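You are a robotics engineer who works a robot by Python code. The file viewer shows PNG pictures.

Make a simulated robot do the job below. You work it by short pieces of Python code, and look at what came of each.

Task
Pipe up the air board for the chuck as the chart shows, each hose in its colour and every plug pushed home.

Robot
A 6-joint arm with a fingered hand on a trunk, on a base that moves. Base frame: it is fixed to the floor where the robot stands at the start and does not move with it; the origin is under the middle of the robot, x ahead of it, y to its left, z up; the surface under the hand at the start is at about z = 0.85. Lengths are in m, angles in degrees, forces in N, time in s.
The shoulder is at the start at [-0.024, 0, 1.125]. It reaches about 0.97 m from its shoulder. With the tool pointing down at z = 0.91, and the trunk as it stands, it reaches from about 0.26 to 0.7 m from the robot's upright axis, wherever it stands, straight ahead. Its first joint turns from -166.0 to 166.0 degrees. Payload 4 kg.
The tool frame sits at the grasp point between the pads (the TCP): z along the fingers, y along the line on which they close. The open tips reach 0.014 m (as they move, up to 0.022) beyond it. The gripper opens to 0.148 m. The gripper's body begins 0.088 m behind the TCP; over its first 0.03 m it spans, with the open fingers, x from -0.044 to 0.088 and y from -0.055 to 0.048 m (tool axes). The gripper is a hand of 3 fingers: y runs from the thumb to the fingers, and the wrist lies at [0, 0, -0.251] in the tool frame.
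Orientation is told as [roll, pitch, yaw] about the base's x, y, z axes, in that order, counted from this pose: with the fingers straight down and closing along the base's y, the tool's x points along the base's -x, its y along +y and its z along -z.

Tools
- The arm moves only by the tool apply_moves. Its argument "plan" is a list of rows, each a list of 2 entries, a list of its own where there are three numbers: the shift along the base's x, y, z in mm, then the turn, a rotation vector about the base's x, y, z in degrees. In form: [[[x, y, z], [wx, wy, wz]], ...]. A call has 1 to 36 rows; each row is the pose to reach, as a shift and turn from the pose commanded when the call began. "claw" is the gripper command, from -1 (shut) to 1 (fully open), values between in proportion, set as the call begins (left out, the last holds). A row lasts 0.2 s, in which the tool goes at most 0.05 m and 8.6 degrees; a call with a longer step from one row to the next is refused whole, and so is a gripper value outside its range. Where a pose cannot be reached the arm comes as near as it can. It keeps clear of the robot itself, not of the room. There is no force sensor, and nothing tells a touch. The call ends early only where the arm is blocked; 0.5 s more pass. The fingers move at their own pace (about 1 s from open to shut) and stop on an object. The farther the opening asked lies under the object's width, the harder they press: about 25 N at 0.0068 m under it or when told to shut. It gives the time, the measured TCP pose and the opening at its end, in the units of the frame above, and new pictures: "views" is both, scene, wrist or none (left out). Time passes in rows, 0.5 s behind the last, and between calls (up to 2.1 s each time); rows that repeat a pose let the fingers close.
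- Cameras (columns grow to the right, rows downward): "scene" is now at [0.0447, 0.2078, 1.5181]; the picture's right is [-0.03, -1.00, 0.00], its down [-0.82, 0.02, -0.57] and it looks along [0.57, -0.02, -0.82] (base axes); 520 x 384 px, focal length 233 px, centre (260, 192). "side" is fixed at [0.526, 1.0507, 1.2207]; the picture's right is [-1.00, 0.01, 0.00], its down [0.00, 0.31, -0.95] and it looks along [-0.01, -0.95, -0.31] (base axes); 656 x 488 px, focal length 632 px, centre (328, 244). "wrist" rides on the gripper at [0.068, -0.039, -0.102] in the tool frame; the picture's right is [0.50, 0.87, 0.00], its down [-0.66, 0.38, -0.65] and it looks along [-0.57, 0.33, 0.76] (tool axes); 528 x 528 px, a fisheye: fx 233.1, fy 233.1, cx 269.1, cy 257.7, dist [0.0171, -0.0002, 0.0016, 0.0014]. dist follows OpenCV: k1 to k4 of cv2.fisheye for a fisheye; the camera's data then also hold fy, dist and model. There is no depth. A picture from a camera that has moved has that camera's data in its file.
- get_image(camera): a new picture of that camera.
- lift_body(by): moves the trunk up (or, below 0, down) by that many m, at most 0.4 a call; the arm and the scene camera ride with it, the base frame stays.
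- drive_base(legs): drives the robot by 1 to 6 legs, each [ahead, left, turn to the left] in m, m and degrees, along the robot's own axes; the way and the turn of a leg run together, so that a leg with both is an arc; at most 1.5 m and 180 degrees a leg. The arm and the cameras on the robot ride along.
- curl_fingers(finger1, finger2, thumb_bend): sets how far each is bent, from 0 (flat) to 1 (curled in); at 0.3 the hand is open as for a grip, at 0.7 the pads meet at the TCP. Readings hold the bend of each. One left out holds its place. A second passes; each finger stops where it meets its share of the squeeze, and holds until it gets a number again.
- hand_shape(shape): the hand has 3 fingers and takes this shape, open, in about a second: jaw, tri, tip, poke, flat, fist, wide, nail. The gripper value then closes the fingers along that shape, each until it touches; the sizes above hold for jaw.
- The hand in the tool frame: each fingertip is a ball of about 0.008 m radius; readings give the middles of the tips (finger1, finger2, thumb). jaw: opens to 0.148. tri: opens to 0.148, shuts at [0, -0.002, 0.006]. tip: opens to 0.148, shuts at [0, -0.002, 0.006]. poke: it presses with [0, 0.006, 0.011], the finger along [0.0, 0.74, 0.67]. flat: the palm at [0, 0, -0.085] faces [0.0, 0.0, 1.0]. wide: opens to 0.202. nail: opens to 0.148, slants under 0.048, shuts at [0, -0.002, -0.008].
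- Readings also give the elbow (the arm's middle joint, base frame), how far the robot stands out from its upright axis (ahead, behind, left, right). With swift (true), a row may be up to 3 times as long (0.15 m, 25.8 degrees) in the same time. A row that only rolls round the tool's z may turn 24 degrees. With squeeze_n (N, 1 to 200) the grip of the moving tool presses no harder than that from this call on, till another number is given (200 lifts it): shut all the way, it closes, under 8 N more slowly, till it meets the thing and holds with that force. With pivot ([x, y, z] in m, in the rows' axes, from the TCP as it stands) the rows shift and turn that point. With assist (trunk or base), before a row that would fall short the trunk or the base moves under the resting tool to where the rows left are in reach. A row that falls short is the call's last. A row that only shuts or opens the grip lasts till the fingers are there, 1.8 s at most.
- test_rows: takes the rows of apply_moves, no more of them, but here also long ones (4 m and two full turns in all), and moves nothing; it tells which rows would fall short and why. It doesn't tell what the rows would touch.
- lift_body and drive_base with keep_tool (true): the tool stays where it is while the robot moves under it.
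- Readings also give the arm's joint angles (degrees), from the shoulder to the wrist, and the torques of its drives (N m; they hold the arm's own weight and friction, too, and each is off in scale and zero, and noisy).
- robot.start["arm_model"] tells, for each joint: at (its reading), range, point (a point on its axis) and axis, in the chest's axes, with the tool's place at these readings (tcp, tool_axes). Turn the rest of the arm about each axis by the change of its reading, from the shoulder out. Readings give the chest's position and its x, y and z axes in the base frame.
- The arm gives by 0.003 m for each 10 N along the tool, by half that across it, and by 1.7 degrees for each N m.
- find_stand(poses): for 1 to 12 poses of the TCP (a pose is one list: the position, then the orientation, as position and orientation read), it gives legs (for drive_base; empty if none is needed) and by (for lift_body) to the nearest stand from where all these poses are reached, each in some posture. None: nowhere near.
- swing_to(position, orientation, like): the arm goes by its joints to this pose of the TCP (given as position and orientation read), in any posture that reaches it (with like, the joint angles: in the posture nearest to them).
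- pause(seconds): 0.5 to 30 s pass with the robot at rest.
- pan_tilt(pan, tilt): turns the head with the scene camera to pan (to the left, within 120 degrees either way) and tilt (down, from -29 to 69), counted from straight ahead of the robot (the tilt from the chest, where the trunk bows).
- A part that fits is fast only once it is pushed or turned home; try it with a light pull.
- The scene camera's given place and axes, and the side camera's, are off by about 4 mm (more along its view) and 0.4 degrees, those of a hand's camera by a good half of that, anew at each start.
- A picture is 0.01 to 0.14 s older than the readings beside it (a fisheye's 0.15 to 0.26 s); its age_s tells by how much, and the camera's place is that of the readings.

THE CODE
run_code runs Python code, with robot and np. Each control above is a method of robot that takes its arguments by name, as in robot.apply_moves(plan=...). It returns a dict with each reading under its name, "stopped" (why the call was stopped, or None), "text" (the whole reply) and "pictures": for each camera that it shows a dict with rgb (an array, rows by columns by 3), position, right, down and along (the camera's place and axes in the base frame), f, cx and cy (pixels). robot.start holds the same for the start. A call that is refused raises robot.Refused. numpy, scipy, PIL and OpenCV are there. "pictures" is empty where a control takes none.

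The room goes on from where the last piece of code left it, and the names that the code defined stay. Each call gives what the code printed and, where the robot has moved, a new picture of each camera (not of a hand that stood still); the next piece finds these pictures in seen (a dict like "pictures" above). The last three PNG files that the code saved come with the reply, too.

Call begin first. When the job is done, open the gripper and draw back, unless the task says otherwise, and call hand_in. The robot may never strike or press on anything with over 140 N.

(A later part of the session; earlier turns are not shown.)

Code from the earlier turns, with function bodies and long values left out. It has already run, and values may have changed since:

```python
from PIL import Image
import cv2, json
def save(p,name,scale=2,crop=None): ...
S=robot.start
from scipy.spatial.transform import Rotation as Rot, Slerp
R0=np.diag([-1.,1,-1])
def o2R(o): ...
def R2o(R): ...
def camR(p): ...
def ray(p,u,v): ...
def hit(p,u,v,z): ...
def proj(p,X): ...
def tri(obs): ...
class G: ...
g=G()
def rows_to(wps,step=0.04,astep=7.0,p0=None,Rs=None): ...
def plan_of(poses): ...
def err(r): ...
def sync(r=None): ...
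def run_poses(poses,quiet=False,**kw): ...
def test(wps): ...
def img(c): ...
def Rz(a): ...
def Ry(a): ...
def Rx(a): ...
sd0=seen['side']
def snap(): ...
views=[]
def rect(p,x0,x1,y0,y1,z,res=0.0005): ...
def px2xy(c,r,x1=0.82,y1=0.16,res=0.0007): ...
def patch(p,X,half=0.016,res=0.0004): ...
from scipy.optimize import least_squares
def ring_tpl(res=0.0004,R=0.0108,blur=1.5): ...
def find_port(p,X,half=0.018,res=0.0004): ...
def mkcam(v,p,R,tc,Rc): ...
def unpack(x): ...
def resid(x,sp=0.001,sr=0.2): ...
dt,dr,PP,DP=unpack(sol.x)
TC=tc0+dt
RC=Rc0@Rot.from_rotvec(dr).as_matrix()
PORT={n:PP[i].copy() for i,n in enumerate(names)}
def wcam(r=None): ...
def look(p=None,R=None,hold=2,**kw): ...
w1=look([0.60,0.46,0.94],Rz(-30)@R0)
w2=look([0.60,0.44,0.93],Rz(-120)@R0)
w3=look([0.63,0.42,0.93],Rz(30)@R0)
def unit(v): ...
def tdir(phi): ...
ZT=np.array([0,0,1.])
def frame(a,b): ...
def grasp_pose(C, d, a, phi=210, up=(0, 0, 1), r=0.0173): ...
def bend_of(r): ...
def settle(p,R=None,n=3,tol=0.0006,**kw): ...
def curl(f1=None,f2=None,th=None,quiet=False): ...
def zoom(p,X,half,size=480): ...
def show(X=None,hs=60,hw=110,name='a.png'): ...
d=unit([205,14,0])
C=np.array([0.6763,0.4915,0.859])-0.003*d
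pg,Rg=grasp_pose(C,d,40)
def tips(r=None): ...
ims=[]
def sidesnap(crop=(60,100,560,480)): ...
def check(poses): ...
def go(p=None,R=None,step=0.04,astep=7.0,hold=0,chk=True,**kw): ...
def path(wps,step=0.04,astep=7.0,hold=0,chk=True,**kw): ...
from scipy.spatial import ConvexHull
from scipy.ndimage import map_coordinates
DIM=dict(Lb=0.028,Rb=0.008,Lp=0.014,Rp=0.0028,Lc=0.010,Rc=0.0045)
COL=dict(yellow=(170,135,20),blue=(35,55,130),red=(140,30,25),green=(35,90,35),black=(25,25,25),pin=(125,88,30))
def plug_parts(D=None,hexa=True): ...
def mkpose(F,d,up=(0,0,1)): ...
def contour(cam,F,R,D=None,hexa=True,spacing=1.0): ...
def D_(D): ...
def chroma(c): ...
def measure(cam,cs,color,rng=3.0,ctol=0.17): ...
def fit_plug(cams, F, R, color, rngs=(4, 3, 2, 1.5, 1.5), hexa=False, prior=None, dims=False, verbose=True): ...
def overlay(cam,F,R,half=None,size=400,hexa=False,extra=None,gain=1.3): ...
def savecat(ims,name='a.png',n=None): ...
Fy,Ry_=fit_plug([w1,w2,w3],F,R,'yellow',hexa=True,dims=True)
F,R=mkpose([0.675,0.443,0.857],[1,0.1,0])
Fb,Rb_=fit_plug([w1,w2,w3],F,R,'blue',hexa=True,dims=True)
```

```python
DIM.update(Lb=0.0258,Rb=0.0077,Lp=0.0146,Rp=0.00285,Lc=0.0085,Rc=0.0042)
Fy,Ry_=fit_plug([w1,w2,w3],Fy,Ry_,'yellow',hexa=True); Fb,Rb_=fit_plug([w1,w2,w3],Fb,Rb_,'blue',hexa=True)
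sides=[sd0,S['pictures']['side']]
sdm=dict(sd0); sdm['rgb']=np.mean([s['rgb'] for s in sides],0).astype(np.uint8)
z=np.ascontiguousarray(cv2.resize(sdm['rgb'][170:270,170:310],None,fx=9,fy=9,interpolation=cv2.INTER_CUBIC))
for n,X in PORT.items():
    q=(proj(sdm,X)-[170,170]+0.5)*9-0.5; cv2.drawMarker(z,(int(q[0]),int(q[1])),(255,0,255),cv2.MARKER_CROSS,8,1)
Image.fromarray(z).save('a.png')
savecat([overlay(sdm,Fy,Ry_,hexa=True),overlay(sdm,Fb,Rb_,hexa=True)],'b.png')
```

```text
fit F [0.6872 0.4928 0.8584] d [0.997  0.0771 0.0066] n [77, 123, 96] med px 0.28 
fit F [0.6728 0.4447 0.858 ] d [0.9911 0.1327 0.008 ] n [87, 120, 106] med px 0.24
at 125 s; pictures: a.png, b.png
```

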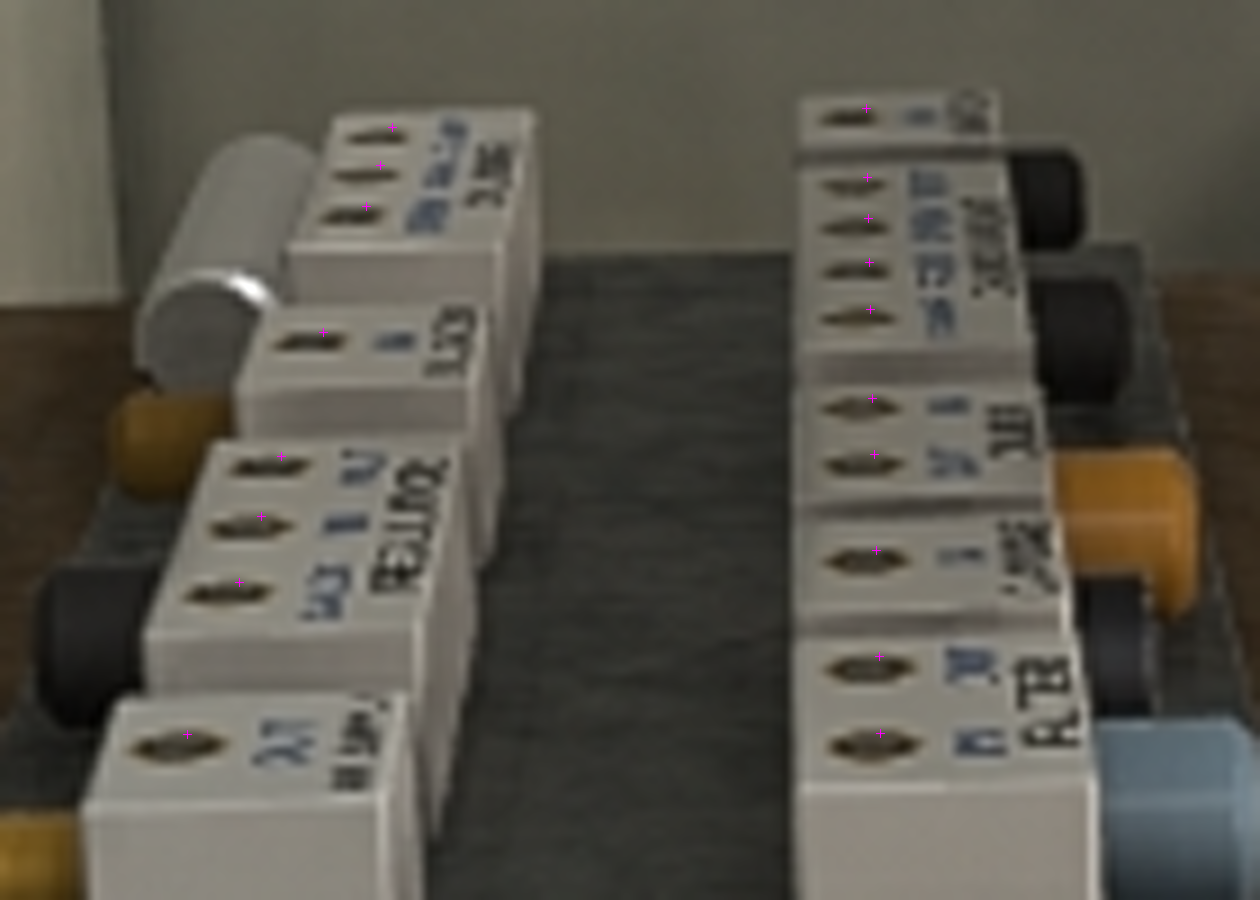

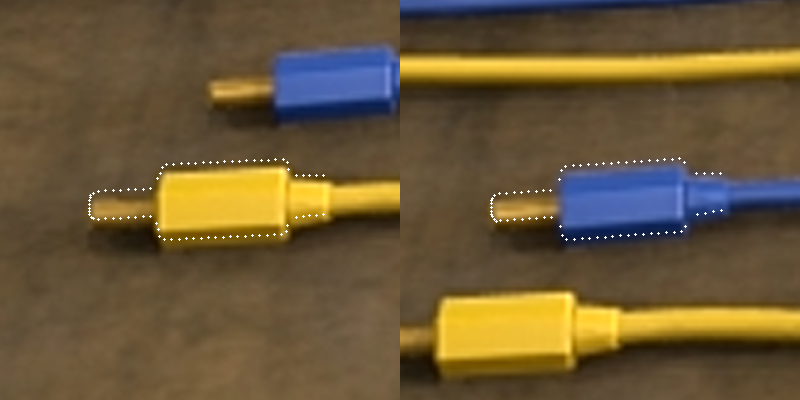

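```python
pk={'SUPPLY OUT':(177,746),'REG GAUGE':(228,593),'REG IN':(250,527),'REG OUT':(270,466),'SILENCER IN':(310,341),'CYL OPEN':(352,215),'CYL SIGNAL':(365,175),'CYL CLAMP':(378,135),'FILTER IN':(873,745),'FILTER OUT':(869,667),'GAUGE IN':(865,560),'OILER OUT':(862,465),'OILER IN':(861,407),'VALVE CLAMP':(857,318),'VALVE FEED':(856,271),'VALVE OPEN':(854,227),'VALVE VENT':(854,186),'SWITCH IN':(850,117)}
Xs=[PORT[n] for n in pk]; Us=[(np.array(pk[n])+0.5)/9-0.5+[170,170] for n in pk]
for (F,R,c) in [(Fy,Ry_,'yellow'),(Fb,Rb_,'blue')]:
    F2,R2=fit_plug([sdm],F,R,c,hexa=True,prior=lambda F2,R2:[np.linalg.norm(F2-sdm['position'])/1e-4-np.linalg.norm(F-sdm['position'])/1e-4])
    for k in range(2): Xs.append(F-0.01*R[:,0]); Us.append(proj(sdm,F2-0.01*R2[:,0]))
Xs=np.array(Xs);Us=np.array(Us)
def adj(c,x):
    o=dict(c); M=Rot.from_rotvec(x[3:6]).as_matrix()@camR(c); o['position']=c['position']+x[:3]; o['right'],o['down'],o['along']=M.T; return o
s=least_squares(lambda x:np.r_[((proj(adj(sdm,x),Xs)-Us)/0.2).ravel(),x[:3]/0.004,x[3:]/0.005],np.zeros(6),x_scale=0.001)
SIDEX=s.x; print(s.x,(proj(adj(sdm,s.x),Xs)-Us).round(2).T)
def scam(): return adj(img('side'),SIDEX)
def show(X=None,hs=60,hw=110,name='a.png'):
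    X=np.array(g.last['position']) if X is None else X
    w=wcam(); s=scam(); g.w=w; g.s=s
    Image.fromarray(np.hstack([zoom(w,X,hw,500),zoom(s,X,hs,500)])).save(name)
def drive(ah,le,tu=0,**kw):
    r=robot.drive_base(legs=[[ah,le,tu]],**kw); g.last=r; sync(); print('base',r['robot x, y, heading'],'chest',r['chest position'],'tcp',r['position'],r['stopped']); return r
go([0.58,0.25,1.0],Rz(-120)@R0)
drive(-0.015,0.2)
```

```text
fit F [0.6869 0.4928 0.8583] d [ 0.9988  0.0043 -0.0487] n [104] med px 1.66 
fit F [0.6724 0.4453 0.8568] d [ 0.997   0.0609 -0.0485] n [102] med px 0.17 
[ 0.0029  0.0037  0.0024 -0.0006  0.0022 -0.0046] [[ 0.24  0.13  0.09  0.04  0.13  0.01  0.07  0.01 -0.29 -0.08  0.02 -0.02 -0.13 -0.02 -0.08  0.01 -0.14  0.09  0.18  0.18 -0.22 -0.22]
 [-0.22 -0.14 -0.1  -0.04  0.05  0.04 -0.06  0.15 -0.22 -0.03 -0.   -0.06  0.14  0.07  0.06  0.06  0.04  0.12  0.58  0.58 -0.53 -0.53]]
at [0.5785 0.2482 1.0008] [   0.     0.3 -120. ] err [-1.5 -1.8  0.8] [ 0.3 -0.2 -0. ] open 0.0534 q [-26.2, 31.5, 0.0, 82.5, -3.8, 59.1, 57.9]
base [0.0661, 0.2011, -0.5] chest [0.0094, 0.2002, 1.1292] tcp [0.563, 0.4465, 0.9996] None
at 130 s; pictures: scene, wrist, side
```

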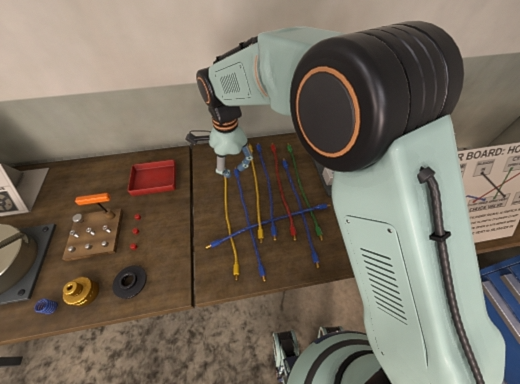

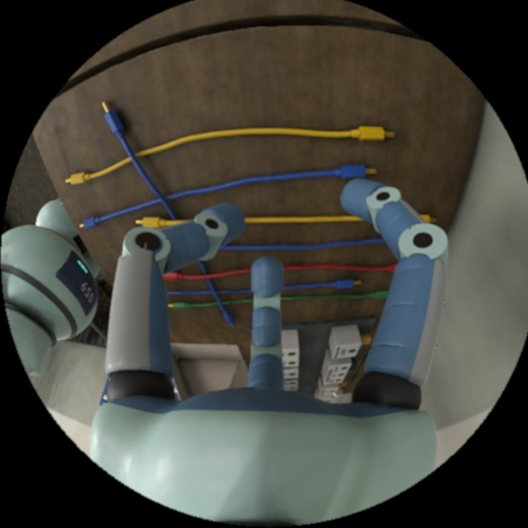

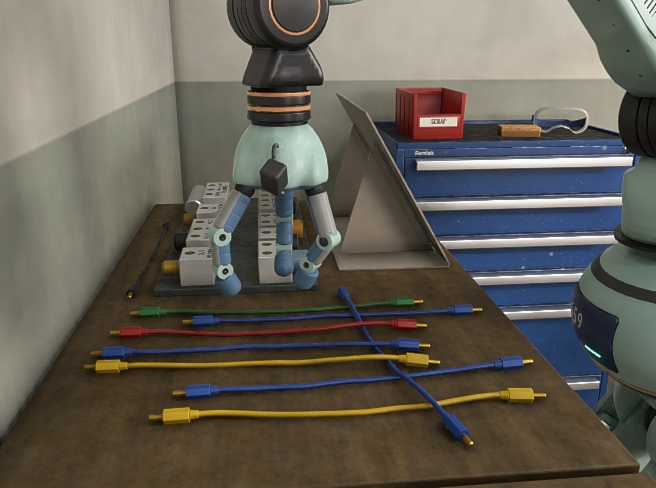

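```python
Xs=Xs[:18].tolist()+Xs[20:].tolist(); Us=Us[:18].tolist()+Us[20:].tolist(); Xs=np.array(Xs); Us=np.array(Us)
s=least_squares(lambda x:np.r_[((proj(adj(sdm,x),Xs)-Us)/0.2).ravel(),x[:3]/0.004,x[3:]/0.005],np.zeros(6),x_scale=0.001); SIDEX=s.x; print(SIDEX)
def claw_of(r): return 2*(2*(r-0.008))/0.148-1
robot.hand_shape(shape='jaw')
wa=look([0.63,0.46,0.93],Rz(-120)@R0)
wb=look([0.62,0.48,0.93],Rz(-50)@R0)
F,R=fit_plug([wa,wb],Fy,Ry_,'yellow',hexa=True)
sa=scam()
savecat([overlay(c,F,R,hexa=True) for c in (wa,wb,sa)],'b.png')
Fp,Rp=F,R
d=unit(R[:,0]*[1,1,0]); C=F-0.021*d; C[2]=0.858
pg,Rg=grasp_pose(C,d,40)
path([([0.63,0.48,0.96],Rz(-120)@R0),(pg+[0,0,0.05],Rg)],claw=claw_of(0.021))
go(pg+[0,0,0.012],Rg,step=0.015,hold=3)
for dz in [0.006,0.004,0.002,0.0005,-0.001]:
    go(pg+[0,0,dz],Rg,hold=1,quiet=True); print(dz,err(g.last)[0].round(1),tips()[1:].ravel(),g.last['fingertips'][1:],g.last['joint torques'][1:4])
show()
```

```text
[ 0.0033  0.0018  0.0021 -0.0003  0.001  -0.005 ]
at [0.6309 0.4604 0.9343] [  -0.1    0.  -120.2] err [0.9 0.4 4.3] [ 0.1  0.1 -0.2] open 0.1477 q [-24.4, 47.0, 0.0, 64.4, -3.5, 61.8, 55.8]
at [0.6207 0.4806 0.929 ] [  0.2   0.2 -50. ] err [ 0.7  0.6 -1. ] [ 0.3 -0.  -0. ] open 0.1477 q [-26.4, 46.9, 0.0, 65.4, -3.8, 60.7, -12.3]
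fit F [0.6836 0.4896 0.8634] d [ 0.9783  0.0419 -0.2027] n [127, 63] med px 0.5 
would fall short: row 19 (row 19: joint 6 at its end (1 is at the shoulder); short by 0.008 m and 9.0 degrees; another posture of the arm reaches the last pose; with assist the robot looks for a place from which the rows are in reach)
fingertips at the last pose, as now bent (base frame): [[0.722, 0.492, 0.977], [0.646, 0.417, 0.883], [0.639, 0.56, 0.883]]
Traceback (most recent call last):
  File "code23", line 14, in <module>
    path([([0.63,0.48,0.96],Rz(-120)@R0),(pg+[0,0,0.05],Rg)],claw=claw_of(0.021))
    ~~~~^^^^^^^^^^^^^^^^^^^^^^^^^^^^^^^^^^^^^^^^^^^^^^^^^^^^^^^^^^^^^^^^^^^^^^^^^
  File "code19", line 14, in path
    if not ok: print(t); raise RuntimeError('out of reach')
                         ^^^^^^^^^^^^^^^^^^^^^^^^^^^^^^^^^^
RuntimeError: out of reach
at 135 s; pictures: scene, wrist, side, b.png
```

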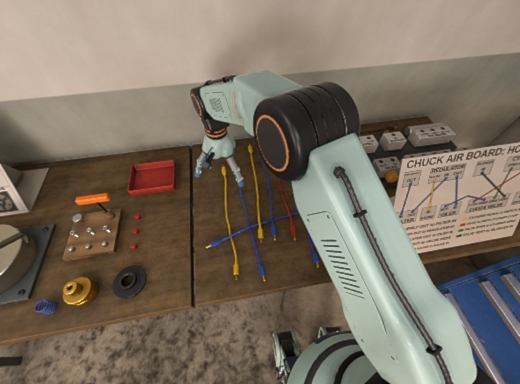

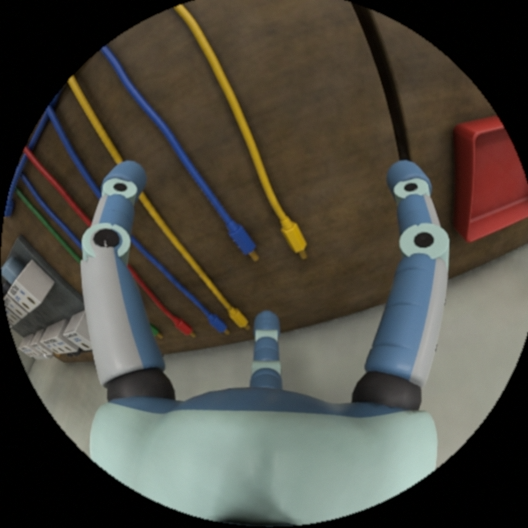

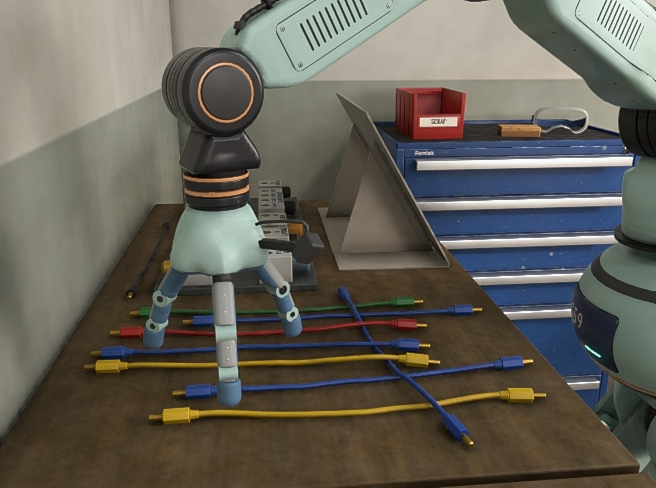

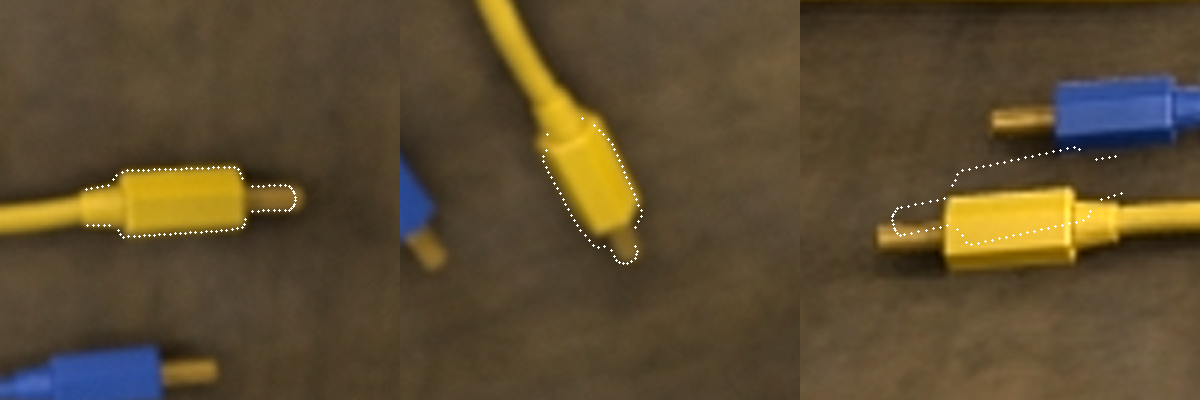

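```python
AM=S['arm_model']; JI=[0,1,3,4,5,6]
A_at=np.array(AM['at'])[JI]; A_rng=np.array(AM['range'])[JI]; A_pt=np.array(AM['point'])[JI]; A_ax=np.array([unit(AM['axis'][i]) for i in JI])
u_,_,vt_=np.linalg.svd(np.array(AM['tool_axes']).T); A_R=u_@vt_; A_p=np.array(AM['tcp'])
def rodr(a,t):
    K=np.array([[0,-a[2],a[1]],[a[2],0,-a[0]],[-a[1],a[0],0]]); return np.eye(3)+np.sin(t)*K+(1-np.cos(t))*K@K
def chest(r=None):
    r=r or g.last; return np.array(r['chest position']),np.array(r['chest axes']).T
def fk(q,ch):
    R=ch[1].copy(); t=ch[0].copy(); pts=[];axs=[]
    for i in range(6):
        pts.append(R@A_pt[i]+t); axs.append(R@A_ax[i])
        M=rodr(A_ax[i],np.radians(q[i]-A_at[i])); t=t+R@(A_pt[i]-M@A_pt[i]); R=R@M
    return R@A_p+t,R@A_R,np.array(pts),np.array(axs)
def ik(p,R,q0,ch,it=30):
    q=np.array(q0,float)
    for k in range(it):
        pp,RR,pts,axs=fk(q,ch); e=np.r_[p-pp,0.3*Rot.from_matrix(R@RR.T).as_rotvec()]
        if np.linalg.norm(e)<1e-4: break
        J=np.vstack([np.cross(axs,pp-pts).T,0.3*axs.T])
        dq=np.degrees(np.linalg.solve(J.T@J+1e-4*np.eye(6),J.T@e)); q+=dq*min(1,15/np.abs(dq).max())
    return q,np.linalg.norm(e)
def qnow(): return np.array(g.last['joint angles'])[JI]
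print(fk(qnow(),chest())[0],g.last['position'],R2o(fk(qnow(),chest())[1]),g.last['orientation'],fk(qnow(),chest())[2][2],g.last['elbow'])
# obstacles
BU=unit(np.r_[np.cos(np.radians(4.93)),np.sin(np.radians(4.93)),0]); BV=np.array([-BU[1],BU[0],0])
def buv(X): X=np.asarray(X); return np.stack([X@BU,X@BV,X[...,2]],-1)
def xyz(u,v,z): return u*BU+v*BV+np.array([0,0,z])
for n in PORT: print(n,buv(PORT[n]).round(4))
for n,X in dict(chTL=[0.4534,0.0417,1.1135],chTR=[0.492,-0.3865,1.1115],chBL=[0.3041,0.0254,0.85],chback=[0.4927,0.0416,0.85],wall=[0.8274,0.7348,0.85],wall2=[0.9245,-0.5037,.85],edge=[0.2786,-0.0059,.85],corner=[0.3181,-0.4784,.85]).items(): print(n,buv(np.array(X)))
def rectb(p,u0,u1,v0,v1,z,res=0.0005):
    us=np.arange(u1,u0,-res); vs=np.arange(v1,v0,-res)
    X=us[:,None,None]*BU+vs[None,:,None]*BV+np.array([0,0,z])
    uv=proj(p,X).astype(np.float32); return cv2.remap(p['rgb'],uv[...,0],uv[...,1],cv2.INTER_CUBIC)
def grid(im,u0,u1,v0,v1,res,step=0.05,gain=1.4):
    im=np.ascontiguousarray(np.clip(im*gain,0,255).astype(np.uint8))
    for u in np.arange(np.ceil(u0/step)*step,u1,step):
        r=int((u1-u)/res); cv2.line(im,(0,r),(8,r),(255,255,255),1); cv2.putText(im,'%.2f'%u,(10,r+4),0,0.38,(255,255,255),1)
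        for v in np.arange(np.ceil(v0/step)*step,v1,step): cv2.circle(im,(int((v1-v)/res),r),1,(255,255,255),-1)
    for v in np.arange(np.ceil(v0/step)*step,v1,step):
        c=int((v1-v)/res); cv2.line(im,(c,0),(c,8),(255,255,255),1); cv2.putText(im,'%.2f'%v,(c-14,20),0,0.38,(255,255,255),1)
    return im
vc=[mkcam(v,v['tcp']+DP[k,:3],Rot.from_rotvec(DP[k,3:]).as_matrix()@v['Rt'],TC,RC) for k,v in enumerate(views)]
def rg(p,box,z,res=0.0007,**kw): return grid(rectb(p,*box,z,res),*box,res,**kw)
bx=(0.48,0.90,-0.56,0.14)
savecat([rg(vc[2],bx,0.9068),rg(vc[5],bx,0.851)],n=1)
```

```text
[0.6208 0.48   0.93  ] [0.6207, 0.4806, 0.929] [  0.2199   0.0188 -49.8839] [0.2, 0.2, -50.0] [0.3357 0.3318 1.3156] [0.3335, 0.3315, 1.3155]
SUPPLY OUT [0.736  0.0494 0.9068]
REG GAUGE [ 0.736  -0.0416  0.9067]
REG IN [ 0.736  -0.0856  0.9068]
REG OUT [ 0.736  -0.1294  0.9067]
FILTER IN [0.6162 0.0611 0.907 ]
FILTER OUT [0.6162 0.0173 0.9069]
GAUGE IN [ 0.616  -0.0506  0.9068]
OILER OUT [ 0.6161 -0.1184  0.9068]
OILER IN [ 0.6161 -0.1624  0.9068]
SILENCER IN [ 0.736  -0.2303  0.9068]
CYL OPEN [ 0.7361 -0.3512  0.9069]
CYL SIGNAL [ 0.7361 -0.3953  0.9069]
CYL CLAMP [ 0.7362 -0.4395  0.9068]
VALVE CLAMP [ 0.6161 -0.2391  0.9068]
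VALVE FEED [ 0.616  -0.2833  0.9068]
VALVE OPEN [ 0.616  -0.3272  0.9068]
VALVE VENT [ 0.6159 -0.3713  0.9068]
SWITCH IN [ 0.6158 -0.4503  0.9067]
chTL [0.4553 0.0026 1.1135]
chTR [ 0.457  -0.4274  1.1115]
chBL [ 0.3052 -0.0008  0.85  ]
chback [ 0.4945 -0.0009  0.85  ]
wall [0.8875 0.661  0.85  ]
wall2 [ 0.8778 -0.5813  0.85  ]
edge [ 0.2771 -0.0298  0.85  ]
corner [ 0.2758 -0.504   0.85  ]
at 135 s; pictures: a.png
```

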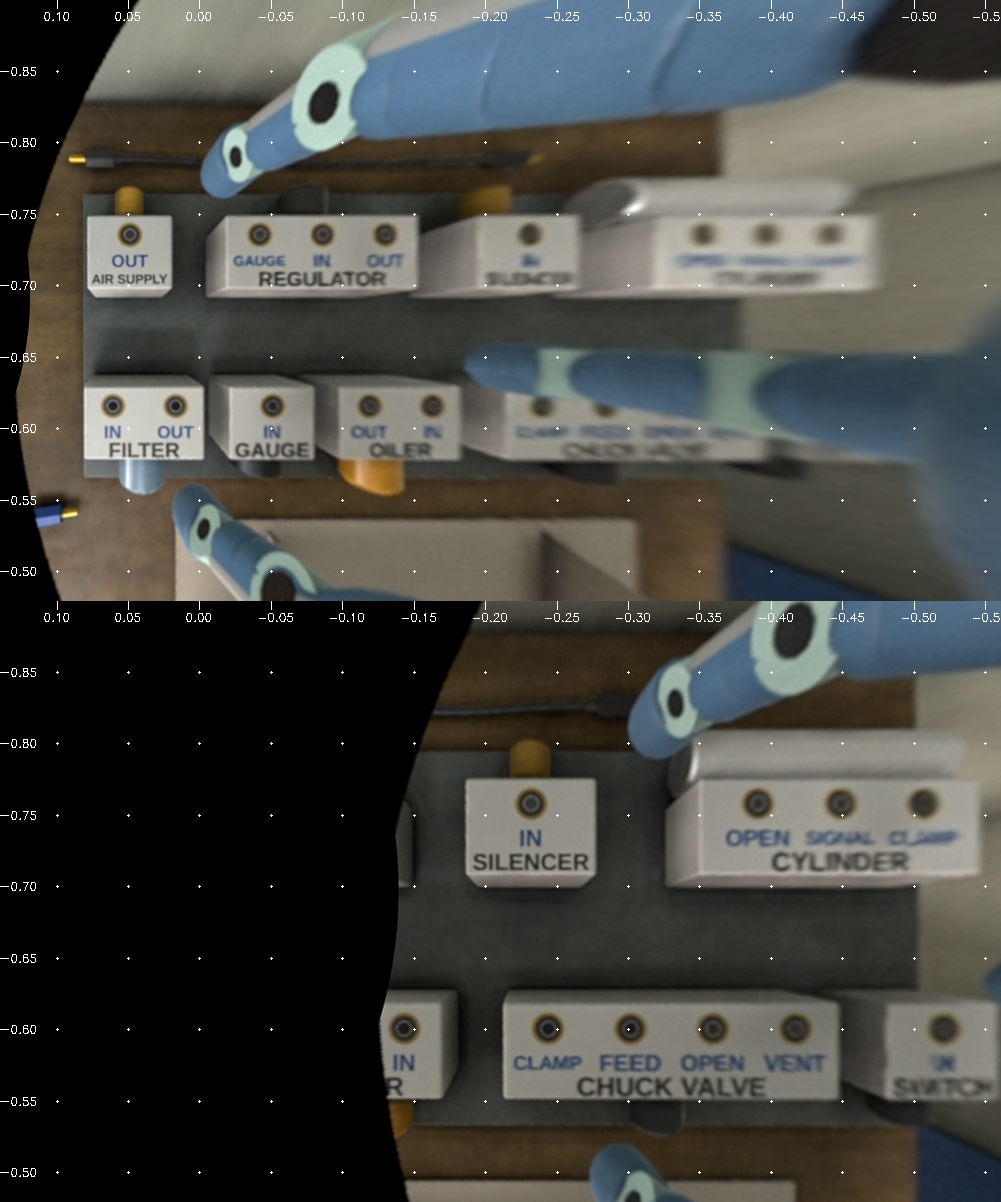

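```python
TABLE=0.851; ZP=0.9068
BOX={'supply':(0.699,0.77,0.019,0.079,0.85,ZP),'reg':(0.699,0.77,-0.153,-0.019,0.85,ZP),'sil':(0.699,0.77,-0.26,-0.2,0.85,ZP),'cyl':(0.699,0.778,-0.462,-0.329,0.85,ZP),
'filter':(0.579,0.629,-0.003,0.08,0.85,ZP),'gauge':(0.579,0.629,-0.08,-0.021,0.85,ZP),'oiler':(0.579,0.629,-0.182,-0.098,0.85,ZP),'valve':(0.579,0.629,-0.391,-0.219,0.85,ZP),'switch':(0.579,0.629,-0.48,-0.42,0.85,ZP),
'knobs':(0.552,0.58,-0.465,0.055,0.85,0.90),'board':(0.545,0.785,-0.49,0.08,0.85,0.863),'table':(0.277,0.9,-0.5,2,0.8,TABLE),'wall':(0.877,2,-2,2,0,3),'tray':(0.60,0.78,0.66,0.86,0.85,0.885)}
PLUGGED={}
def seg(a,b,r0,r1,n): return [np.r_[a+(b-a)*s,r0+(r1-r0)*s] for s in np.linspace(0,1,n)]
def finger_pts(rt,phi):
    e=tdir(phi); s=np.clip((rt-0.008)/0.074,0,1)
    tip=rt*e+0.006*ZT; dj=(0.024+s*0.051)*e+(-0.008-s*0.009)*ZT; mj=(0.040+s*0.029)*e+(-0.034-s*0.004)*ZT; base=0.038*e-0.085*ZT
    return seg(tip,dj,0.009,0.0095,3)+seg(dj,mj,0.009,0.0115,3)[1:]+seg(mj,base,0.011,0.012,4)[1:]
def hand_sph(rs):
    L=[];N=[]
    for nm,rt,ph in zip(['f1','f2','th'],rs,[30,150,270]): q=finger_pts(rt,ph); L+=q; N+=[nm]*len(q)
    for ph in [30,150,270]: L.append(np.r_[0.028*tdir(ph)-0.105*ZT,0.022]); N.append('palm')
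    L+=[[0,0,-0.125,0.04],[0,0,-0.16,0.034],[0,0,-0.2,0.04]]; N+=['palm','neck','neck']
    L+=[[0.074,-0.043,-0.112,0.018],[0.066,-0.038,-0.132,0.008],[0.05,-0.029,-0.112,0.012]]; N+=['cam']*3
    return np.array(L,float),N
def sdbox(P,b):
    lo=np.array(b[0::2]); hi=np.array(b[1::2]); d=np.maximum(lo-P,P-hi)
    return np.linalg.norm(np.maximum(d,0),axis=1)+np.minimum(d.max(1),0)
def sdchart(P):
    # triangle-like prism in (u,z): front bottom, top, back bottom
    poly=np.array([[0.303,0.85],[0.495,0.85],[0.458,1.115]]); Q=P[:,[0,2]]; ds=[];ins=np.ones(len(P),bool)
    for a,b in zip(poly,np.roll(poly,-1,0)):
        e=b-a; t=np.clip((Q-a)@e/(e@e),0,1); ds.append(np.linalg.norm(Q-a-t[:,None]*e,axis=1)); ins&=(e[0]*(Q[:,1]-a[1])-e[1]*(Q[:,0]-a[0]))>0
    d=np.where(ins,0,np.min(ds,0)); dv=np.maximum(np.maximum(-0.43-P[:,1],P[:,1]-0.004),0); return np.hypot(d,dv)
def cur_rs(): return [float(np.hypot(t[0],t[1])) for t in g.last['fingertips']]
def clearance(p,R,q,ch,rs,skip=()):
    H,N=hand_sph(rs); Sx=np.c_[p+H[:,:3]@R.T,H[:,3]]; N=list(N)
    if q is not None:
        _,_,pts,axs=fk(q,ch); wc=p-0.251*R[:,2]
        L=[np.r_[wc+s*axs[4],0.05] for s in(-0.018,0.018)]; N+=['wrist']*2
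        L+=seg(pts[2],wc,0.058,0.046,10); N+=['forearm']*10
        L+=seg(pts[1],pts[2],0.07,0.062,8); N+=['upper']*8
        Sx=np.vstack([Sx,L])
    P=buv(Sx[:,:3]); res=[]
    for nm,b in list(BOX.items())+[('chart',None)]+[('plug '+n,(buv(PORT[n])[0]-0.007,buv(PORT[n])[0]+0.007,buv(PORT[n])[1]-0.007,buv(PORT[n])[1]+0.007,0.9,ZP+0.036)) for n in PLUGGED]:
        if nm in skip: continue
        d=(sdchart(P) if b is None else sdbox(P,b))-Sx[:,3]; i=np.argmin(d); res.append((round(float(d[i])*1000,1),nm,N[i]))
    return sorted(res)
def preview(poses,rs=None,q0=None,ch=None,skip=(),verbose=True):
    ch=ch or chest(); q=qnow() if q0 is None else q0; rs=rs or cur_rs(); worst={}; mm=(999,0); emax=0; qs=[]
    for i,(p,R) in enumerate(poses):
        q,e=ik(p,R,q,ch); emax=max(emax,e); qs.append(q)
        m=np.minimum(q-A_rng[:,0],A_rng[:,1]-q); m[2]=min(m[2],q[2]-12)
        if m.min()<mm[0]: mm=(round(float(m.min()),1),int(m.argmin())+1)
        for d,nm,pt in clearance(p,R,q,ch,rs,skip)[:4]:
            if d<worst.get(nm,(999,))[0]: worst[nm]=(d,nm,pt,i)
    w=sorted(worst.values())[:3]
    if verbose: print('preview: margin',mm,'ikerr %.4f'%emax,'q end',q.round(0),w)
    return dict(margin=mm[0],e=emax,q=q,qs=qs,clear=w)
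def path(wps,step=0.04,astep=7.0,hold=0,chk=True,minclear=3,skip=(),**kw):
    ps=rows_to(wps,step,astep)
    if chk:
        rs=cur_rs()
        if 'claw' in kw: rs=[max(x,0.008+0.074*(kw['claw']+1)/2) for x in rs] if kw['claw']>-0.99 else rs
        pv=preview(ps,rs,skip=skip,verbose=False)
        if pv['clear'][0][0]<minclear: print(pv['clear']); raise RuntimeError('too close')
        ok,t=check(ps)
        if not ok: print(t); raise RuntimeError('out of reach')
    return run_poses(ps+[ps[-1]]*hold,**kw)
def cmap(cam,color):
    key='cm_'+color
    if key in cam: return cam[key]
    hsv=cv2.cvtColor(cam['rgb'].astype(np.float32)/255,cv2.COLOR_RGB2HSV); H,Sa,V=hsv[...,0],hsv[...,1],hsv[...,2]*255
    sg=lambda x:1/(1+np.exp(-np.clip(x,-30,30)))
    hd=lambda h:np.abs((H-h+180)%360-180)
    m={'yellow':lambda:sg((7-hd(48))/1.5)*sg((Sa-0.66)/0.04)*sg((V-70)/10),'blue':lambda:sg((11-hd(227))/2)*sg((Sa-0.53)/0.03),
       'red':lambda:sg((15-hd(0))/3)*sg((Sa-0.6)/0.04),'green':lambda:sg((35-hd(120))/5)*sg((Sa-0.4)/0.04),
       'black':lambda:sg((42-V)/5)*sg((0.3-Sa)/0.05)*sg((V-4)/1),'pin':lambda:sg((7-hd(36.5))/1.5)*sg((Sa-0.54)/0.03)*sg((V-50)/8)}[color]()
    cam[key]=m.astype(np.float32); return cam[key]
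def coarse(cams,F,d,color,sp=(0.008,0.008,0.008),sa=12,flat=False,it=7,N=1500,seed=0):
    rs=np.random.RandomState(seed); F=np.array(F,float); d=unit(d); sp=np.array(sp,float)*np.ones(3); sa=np.radians(sa)
    Lb,Lp=DIM['Lb'],DIM['Lp']
    bi=[(x,y) for x in np.linspace(-Lb+0.003,-0.003,5) for y in(-0.005,0,0.005)]; pi=[(x,0) for x in np.linspace(0.004,Lp-0.002,5)]
    bo=[(x,y) for x in np.linspace(-Lb+0.003,-0.003,5) for y in(-0.0105,0.0105)]+[(0.006,0.006),(0.006,-0.006),(-Lb-0.007,0.0075),(-Lb-0.007,-0.0075),(0.008,0)]
    po=[(x,y) for x in (0.007,0.012) for y in(-0.0055,0.0055)]+[(Lp+0.004,0)]
    ci=[(-Lb-0.003,0),(-Lb-0.007,0),(-Lb-0.012,0)]
    def score(Fs,ds):
        tot=0
        for c in cams:
            nn=np.cross(ds,Fs-c['position']); nn/=np.linalg.norm(nn,axis=1,keepdims=True)
            for pts,col,wt in [(bi,color,1),(ci,color,0.3),(pi,'pin',0.6),(bo,color,-1),(po,'pin',-0.4)]:
                a=np.array(pts); X=Fs[:,None]+a[None,:,0,None]*ds[:,None]+a[None,:,1,None]*nn[:,None]
                uv=proj(c,X); tot=tot+wt*map_coordinates(cmap(c,col),[uv[...,1],uv[...,0]],order=1).mean(1)
        return tot/len(cams)
    eF=F[None]; ed=d[None]
    for k in range(it):
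        idx=rs.randint(len(eF),size=N); f=0.55**k
        Fs=eF[idx]+rs.randn(N,3)*sp*f; ds=ed[idx]+rs.randn(N,3)*sa*f*np.array([1,1,0 if flat else 1]); ds/=np.linalg.norm(ds,axis=1,keepdims=True)
        Fs=np.vstack([Fs,eF]); ds=np.vstack([ds,ed]); sc=score(Fs,ds); b=np.argsort(-sc)[:20]; eF,ed=Fs[b],ds[b]
    return eF[0],ed[0],sc[b[0]]
def measure(cam,cs,color,rng=3.0):
    ts=np.arange(-rng-2,rng+2.01,0.25); res=[]
    if not cs: return res
    im=cam['rgb'].astype(np.float32)
    Q=np.array([c[4] for c in cs])[:,None,:]+ts[None,:,None]*np.array([c[5] for c in cs])[:,None,:]
    sm=lambda A:map_coordinates(A,[Q[...,1],Q[...,0]],order=1,mode='nearest')
    pr=np.stack([sm(im[...,ch]) for ch in range(3)],-1); mb=sm(cmap(cam,color)); mp=sm(cmap(cam,'pin'))
    W=np.array([[1,1,1],[2.2,-2.2,0],[1.2,1.2,-2.4]])/np.array([[2.4],[1.4],[1.7]]); tt=ts[4:-4]
    for c,p,b_,p_ in zip(cs,pr,mb,mp):
        m=p_ if c[0]==1 else b_
        gm=np.linalg.norm((p[8:]-p[:-8])@W.T,axis=1)
        mo=np.minimum(m[8:],np.r_[m[12:],[m[-1]]*4]); ok=(m[:-8]>0.35)&(mo<0.6*m[:-8])
        sc=gm*ok*np.exp(-0.5*(tt/(rng*1.2))**2); i=i0=np.argmax(sc)
        if sc[i]<8: continue
        while 0<i<len(gm)-1 and max(gm[i-1],gm[i+1])>gm[i]: i+= 1 if gm[i+1]>gm[i-1] else -1
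        if i in(0,len(gm)-1) or abs(i-i0)>5: continue
        off=tt[i]+0.25*0.5*(gm[i-1]-gm[i+1])/(gm[i-1]-2*gm[i]+gm[i+1]-1e-9)
        res.append((c,c[4]+off*c[5],min(1,gm[i]/30)*np.sqrt(c[6])))
    return res
def locate(cams,F,d,color,flat=False,sp=0.008,sa=12,name='b.png',prior=None):
    if flat: F=np.r_[F[:2],F[2]]; d=unit(np.array(d)*[1,1,0]); sp=np.array([sp,sp,0.0005])
    F1,d1,sc=coarse(cams,F,d,color,sp,sa,flat); z0=F[2]
    if flat and prior is None: prior=lambda F2,R2:[(F2[2]-z0)/0.0003,R2[2,0]/0.005]
    F2,R2=fit_plug(cams,*mkpose(F1,d1),color,rngs=(2.5,1.5,1.5),prior=prior); print('  coarse score %.2f'%sc,'uv',buv(F2).round(4))
    if name: savecat([overlay(c,F2,R2,size=340) for c in cams],name)
    return F2,R2
Fp,Rp=locate([wa,wb,sa],Fy,Ry_[:,0],'yellow')
d=unit(Rp[:,0]*[1,1,0]); C=Fp-0.021*d; C[2]=0.858
for phi in (90,210):
    pg,Rg=grasp_pose(C,d,40,phi)
    R1=Rz(phi if phi<100 else phi-360)@R0
    preview(rows_to([([0.63,0.48,0.96],Rz(-50)@R0),([0.63,0.48,0.96],Rz(20 if phi<100 else -120)@R0),([0.63,0.48,0.96],R1),(pg+[0,0,0.05],Rg),(pg,Rg)]),rs=[0.021]*3)
```

```text
fit F [0.6869 0.4879 0.8564] d [ 0.9964  0.0845 -0.0087] n [134, 72, 112] med px 0.41 
  coarse score 1.67 uv [0.7263 0.427  0.8564]
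preview: margin (19.3, 6) ikerr 0.0001 q end [ -31.   47.  100. -131.   30.  -30.] [(-3.4, 'table', 'f1', 30), (143.6, 'wall', 'th', 28), (182.3, 'tray', 'f2', 30)]
preview: margin (-37.6, 6) ikerr 0.0001 q end [ -31.   47.  100. -131.   30.  210.] [(-3.4, 'table', 'f2', 25), (141.3, 'wall', 'cam', 15), (163.4, 'tray', 'cam', 25)]
at 135 s; pictures: b.png
```

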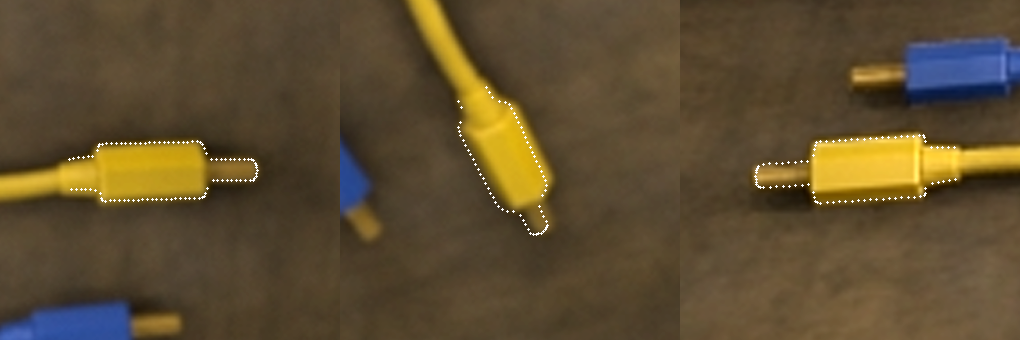

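```python
pg,Rg=grasp_pose(C,d,40,90)
path([([0.63,0.48,0.96],Rz(20)@R0),([0.63,0.48,0.96],Rz(80)@R0)],claw=claw_of(0.021))
go(pg+[0,0,0.05],Rg)
go(pg+[0,0,0.012],Rg,step=0.015,hold=2)
for dz in [0.007,0.005,0.003,0.0015,0.0]:
    go(pg+[0,0,dz],Rg,hold=1,quiet=True,chk=False); print(dz,err(g.last)[0].round(1),tips()[:2].ravel(),g.last['fingertips'][:2],g.last['joint torques'][1:4])
show()
```

```text
at [0.6302 0.4814 0.9612] [ 0.2  0.1 80.2] err [0.2 1.4 1.2] [-0.1  0.2  0.2] open 0.0255 q [-26.2, 46.9, 0.0, 59.9, -3.6, 66.6, -142.9]
at [0.6688 0.4885 0.9165] [-50.   -0.1  95.1] err [ 1.8  2.3 -2. ] [0.1 0.  0.3] open 0.0257 q [-31.7, 40.5, 0.0, 101.3, -124.3, 27.5, -38.0]
at [0.6669 0.4861 0.8797] [-50.   -0.1  95. ] err [-0.1 -0.1 -0.8] [0.1 0.  0.2] open 0.0257 q [-31.4, 45.0, 0.0, 100.5, -130.1, 29.6, -31.7]
0.007 [ 0.2  0.4 -0.2] [0.6664 0.4677 0.8623 0.6638 0.5041 0.864 ] [[0.0188, 0.0115, 0.0064], [-0.0177, 0.0099, 0.0059]] [-22.57, 0.38, -4.45]
0.005 [-0.6  0.   0.1] [0.6656 0.4682 0.8608 0.663  0.5037 0.8623] [[0.0179, 0.0113, 0.0064], [-0.0177, 0.0099, 0.0059]] [-22.31, 0.36, -4.94]
0.003 [ 1.3 -0.8  0.3] [0.6675 0.4674 0.859  0.6649 0.5029 0.8605] [[0.0179, 0.0113, 0.0064], [-0.0177, 0.0099, 0.0059]] [-22.49, 0.28, -4.79]
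0.0015 [-0.1  2.5  0.5] [0.6665 0.4695 0.859  0.6635 0.5062 0.8592] [[0.0191, 0.0101, 0.0058], [-0.0177, 0.0099, 0.0059]] [-21.63, 0.35, -4.39]
0.0 [0.5 1.  1.3] [0.6678 0.4688 0.8595 0.6649 0.5051 0.8594] [[0.0184, 0.0087, 0.0056], [-0.018, 0.0087, 0.0059]] [-20.55, 0.4, -3.79]
at 145 s; pictures: scene, wrist, side, a.png
```

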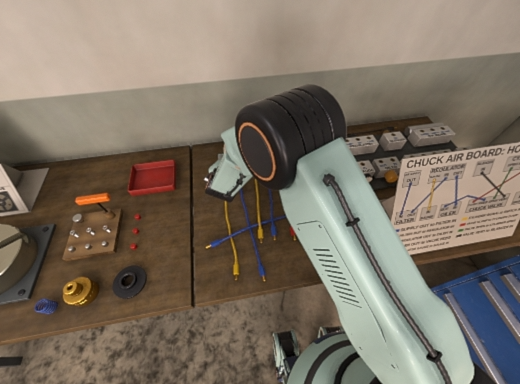

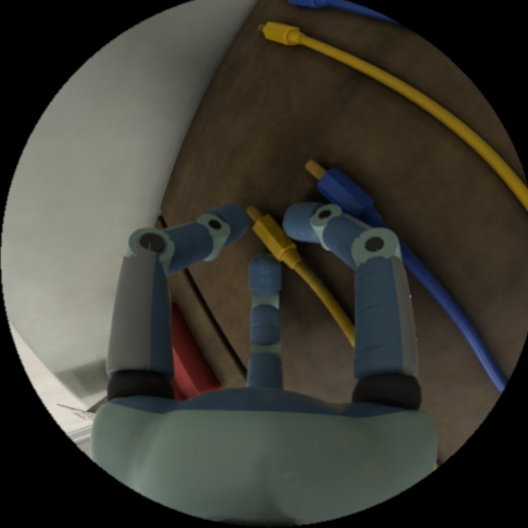

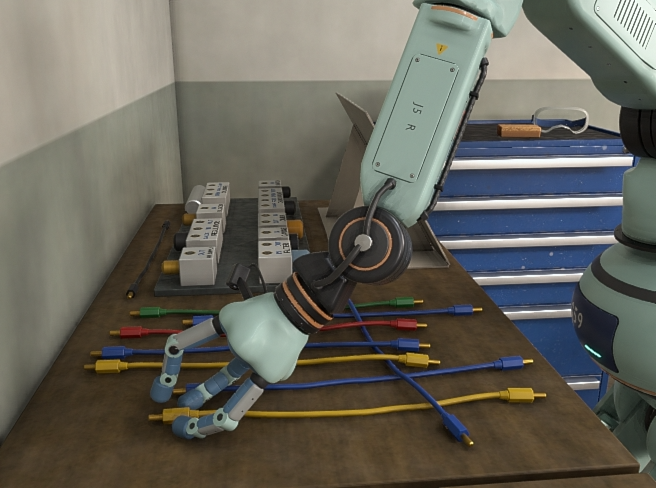

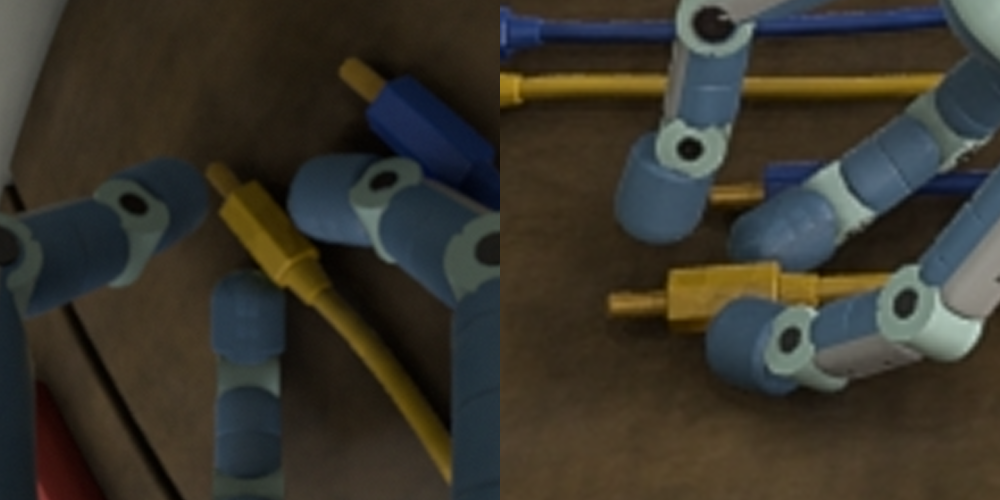

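```python
def st(): 
    r=g.last; print('tips(tool)',(np.array(r['fingertips'])*1000).round(1).tolist(),'open',r['opening'],'tq',r['joint torques'])
go(pg+[0,0,-0.001],Rg,hold=5,chk=False,claw=-1,squeeze_n=15); st(); print(tips())
w_a=wcam(); s_a=scam()
go(pg+[0,0,0.02],Rg,step=0.005,hold=2,chk=False); st()
w_b=wcam(); s_b=scam()
savecat([zoom(w_a,w_a['tcp'],80,450),zoom(s_a,w_a['tcp'],50,450),zoom(w_b,w_b['tcp'],80,450),zoom(s_b,w_b['tcp'],50,450)],n=2)
```

```text
at [0.6679 0.4864 0.8677] [-50.1   0.1  95. ] err [0.9 0.2 0.2] [-0.1 -0.1  0.2] open 0.006 q [-31.3, 46.6, 0.0, 99.8, -131.6, 30.3, -30.1]
tips(tool) [[10.6, 4.4, 4.8], [-11.8, 5.1, 5.3], [-0.3, -6.1, 5.6]] open 0.006 tq [-1.1, -20.48, 0.36, -3.07, 0.08, 0.12, 0.01]
[[0.6697 0.4759 0.8613]
 [0.6677 0.4982 0.8604]
 [0.6761 0.4874 0.8688]]
at [0.6694 0.4867 0.8898] [-50.    0.   95.1] err [2.4 0.5 1.3] [ 0.  -0.   0.3] open 0.0052 q [-31.5, 43.9, 0.0, 100.4, -128.4, 28.9, -33.5]
tips(tool) [[10.0, 4.2, 4.5], [-11.1, 4.1, 4.8], [-0.3, -1.5, 3.7]] open 0.0052 tq [-1.31, -22.44, 0.2, -5.15, -0.11, 0.81, -0.03]
at 148 s; pictures: scene, wrist, side, a.png
```

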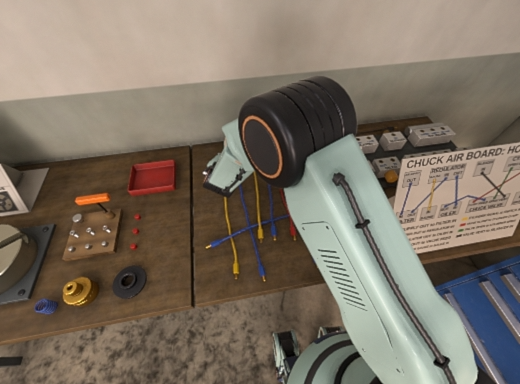

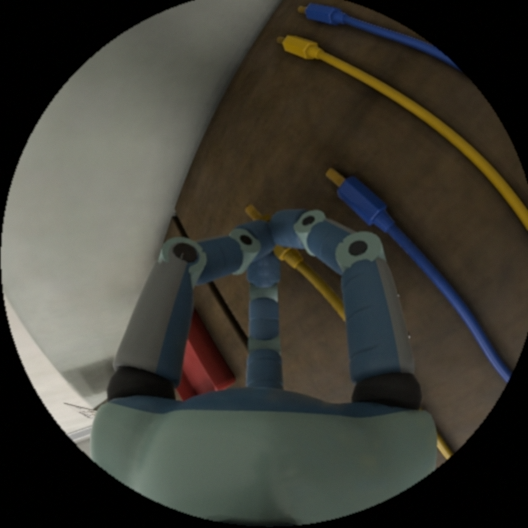

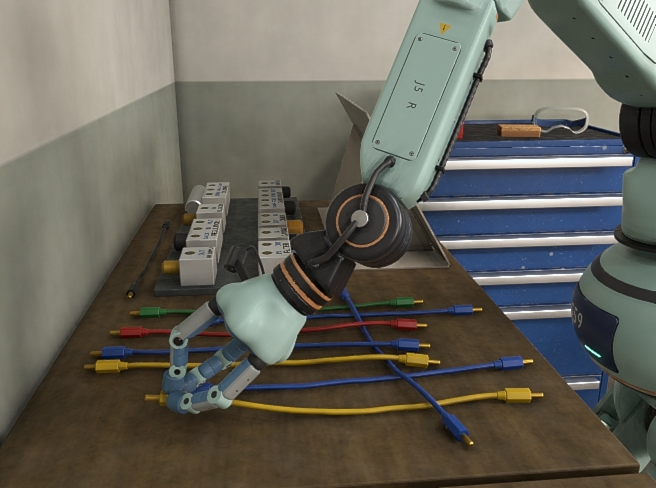

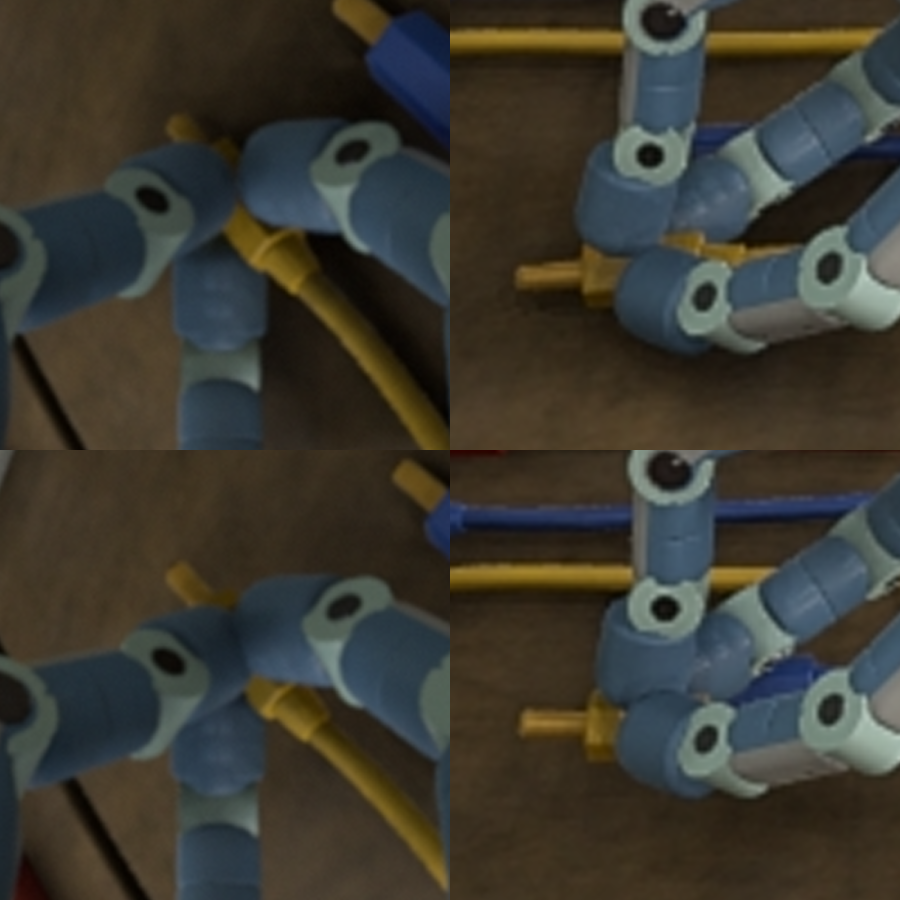

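```python
Ft,Rt_=locate([w_b,s_b],Fp+[0.002,0,0.018],d,'yellow',sp=0.004,sa=8,name=None)
def intool(F,R,c): return c['Rt'].T@(F-c['tcp']),c['Rt'].T@R[:,0]
print('in tool',intool(Ft,Rt_,w_b))
ims=[]
def test_hold(color,Fi,di,tag=''):
    w=wcam(); s=scam(); F,R=locate([w,s],w['tcp']+w['Rt']@Fi,w['Rt']@di,color,sp=0.003,sa=12,name=None)
    a,b=intool(F,R,w); print(tag,'in tool F',(a*1000).round(1),'d',b.round(3),'a=%.1f'%np.degrees(np.arccos(b[2])),'world d',R[:,0].round(2))
    ims.append(np.hstack([overlay(w,F,R,size=300),overlay(s,F,R,size=300)])); return a,b
Fi,di=intool(Ft,Rt_,w_b)
go([0.66,0.47,0.99],Ry(15)@Rg,step=0.02,hold=1); Fi,di=test_hold('yellow',Fi,di)
go([0.62,0.45,1.08],Ry(35)@Rg,step=0.02,hold=1); Fi,di=test_hold('yellow',Fi,di); st()
savecat(ims,n=2)
```

```text
fit F [0.6887 0.489  0.8788] d [0.9916 0.071  0.1079] n [55, 48] med px 0.3 
  coarse score 0.68 uv [0.7281 0.428  0.8788]
in tool (array([-0.0005, -0.004 ,  0.0219]), array([ 0.0174, -0.7216,  0.6921]))
at [0.6609 0.4706 0.9884] [-35.2  -1.4  94.7] err [ 0.9  0.6 -1.6] [ 0.2 -0.1  0. ] open 0.0056 q [-28.8, 31.2, 0.0, 94.1, -48.3, 20.8, -115.4]
fit F [0.6781 0.4729 0.9733] d [ 0.9943 -0.0021 -0.1068] n [32, 50] med px 0.21 
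  coarse score 0.67 uv [0.7162 0.4129 0.9733]
 in tool F [-0.5 -5.4 22.4] d [ 0.086 -0.749  0.657] a=49.0 world d [ 0.99 -0.   -0.11]
at [0.6213 0.4522 1.0798] [-15.   -2.8  94. ] err [ 1.3  2.2 -0.2] [0.  0.1 0. ] open 0.0003 q [-25.9, 26.0, 0.0, 79.4, -7.7, 53.0, -154.8]
fit F [0.6436 0.461  1.0612] d [0.9375 0.3435 0.0562] n [0, 30] med px 0.44 
  coarse score 0.27 uv [0.6808 0.404  1.0612]
 in tool F [ -6.3 -17.2  24.2] d [-0.28  -0.937  0.207] a=78.0 world d [0.94 0.34 0.06]
tips(tool) [[8.5, 4.9, 6.8], [-8.3, 5.0, 6.3], [-0.2, -4.3, 5.6]] open 0.0003 tq [-0.87, -20.02, 0.19, -7.24, -0.05, -0.28, 0.05]
at 153 s; pictures: scene, wrist, side, a.png
```

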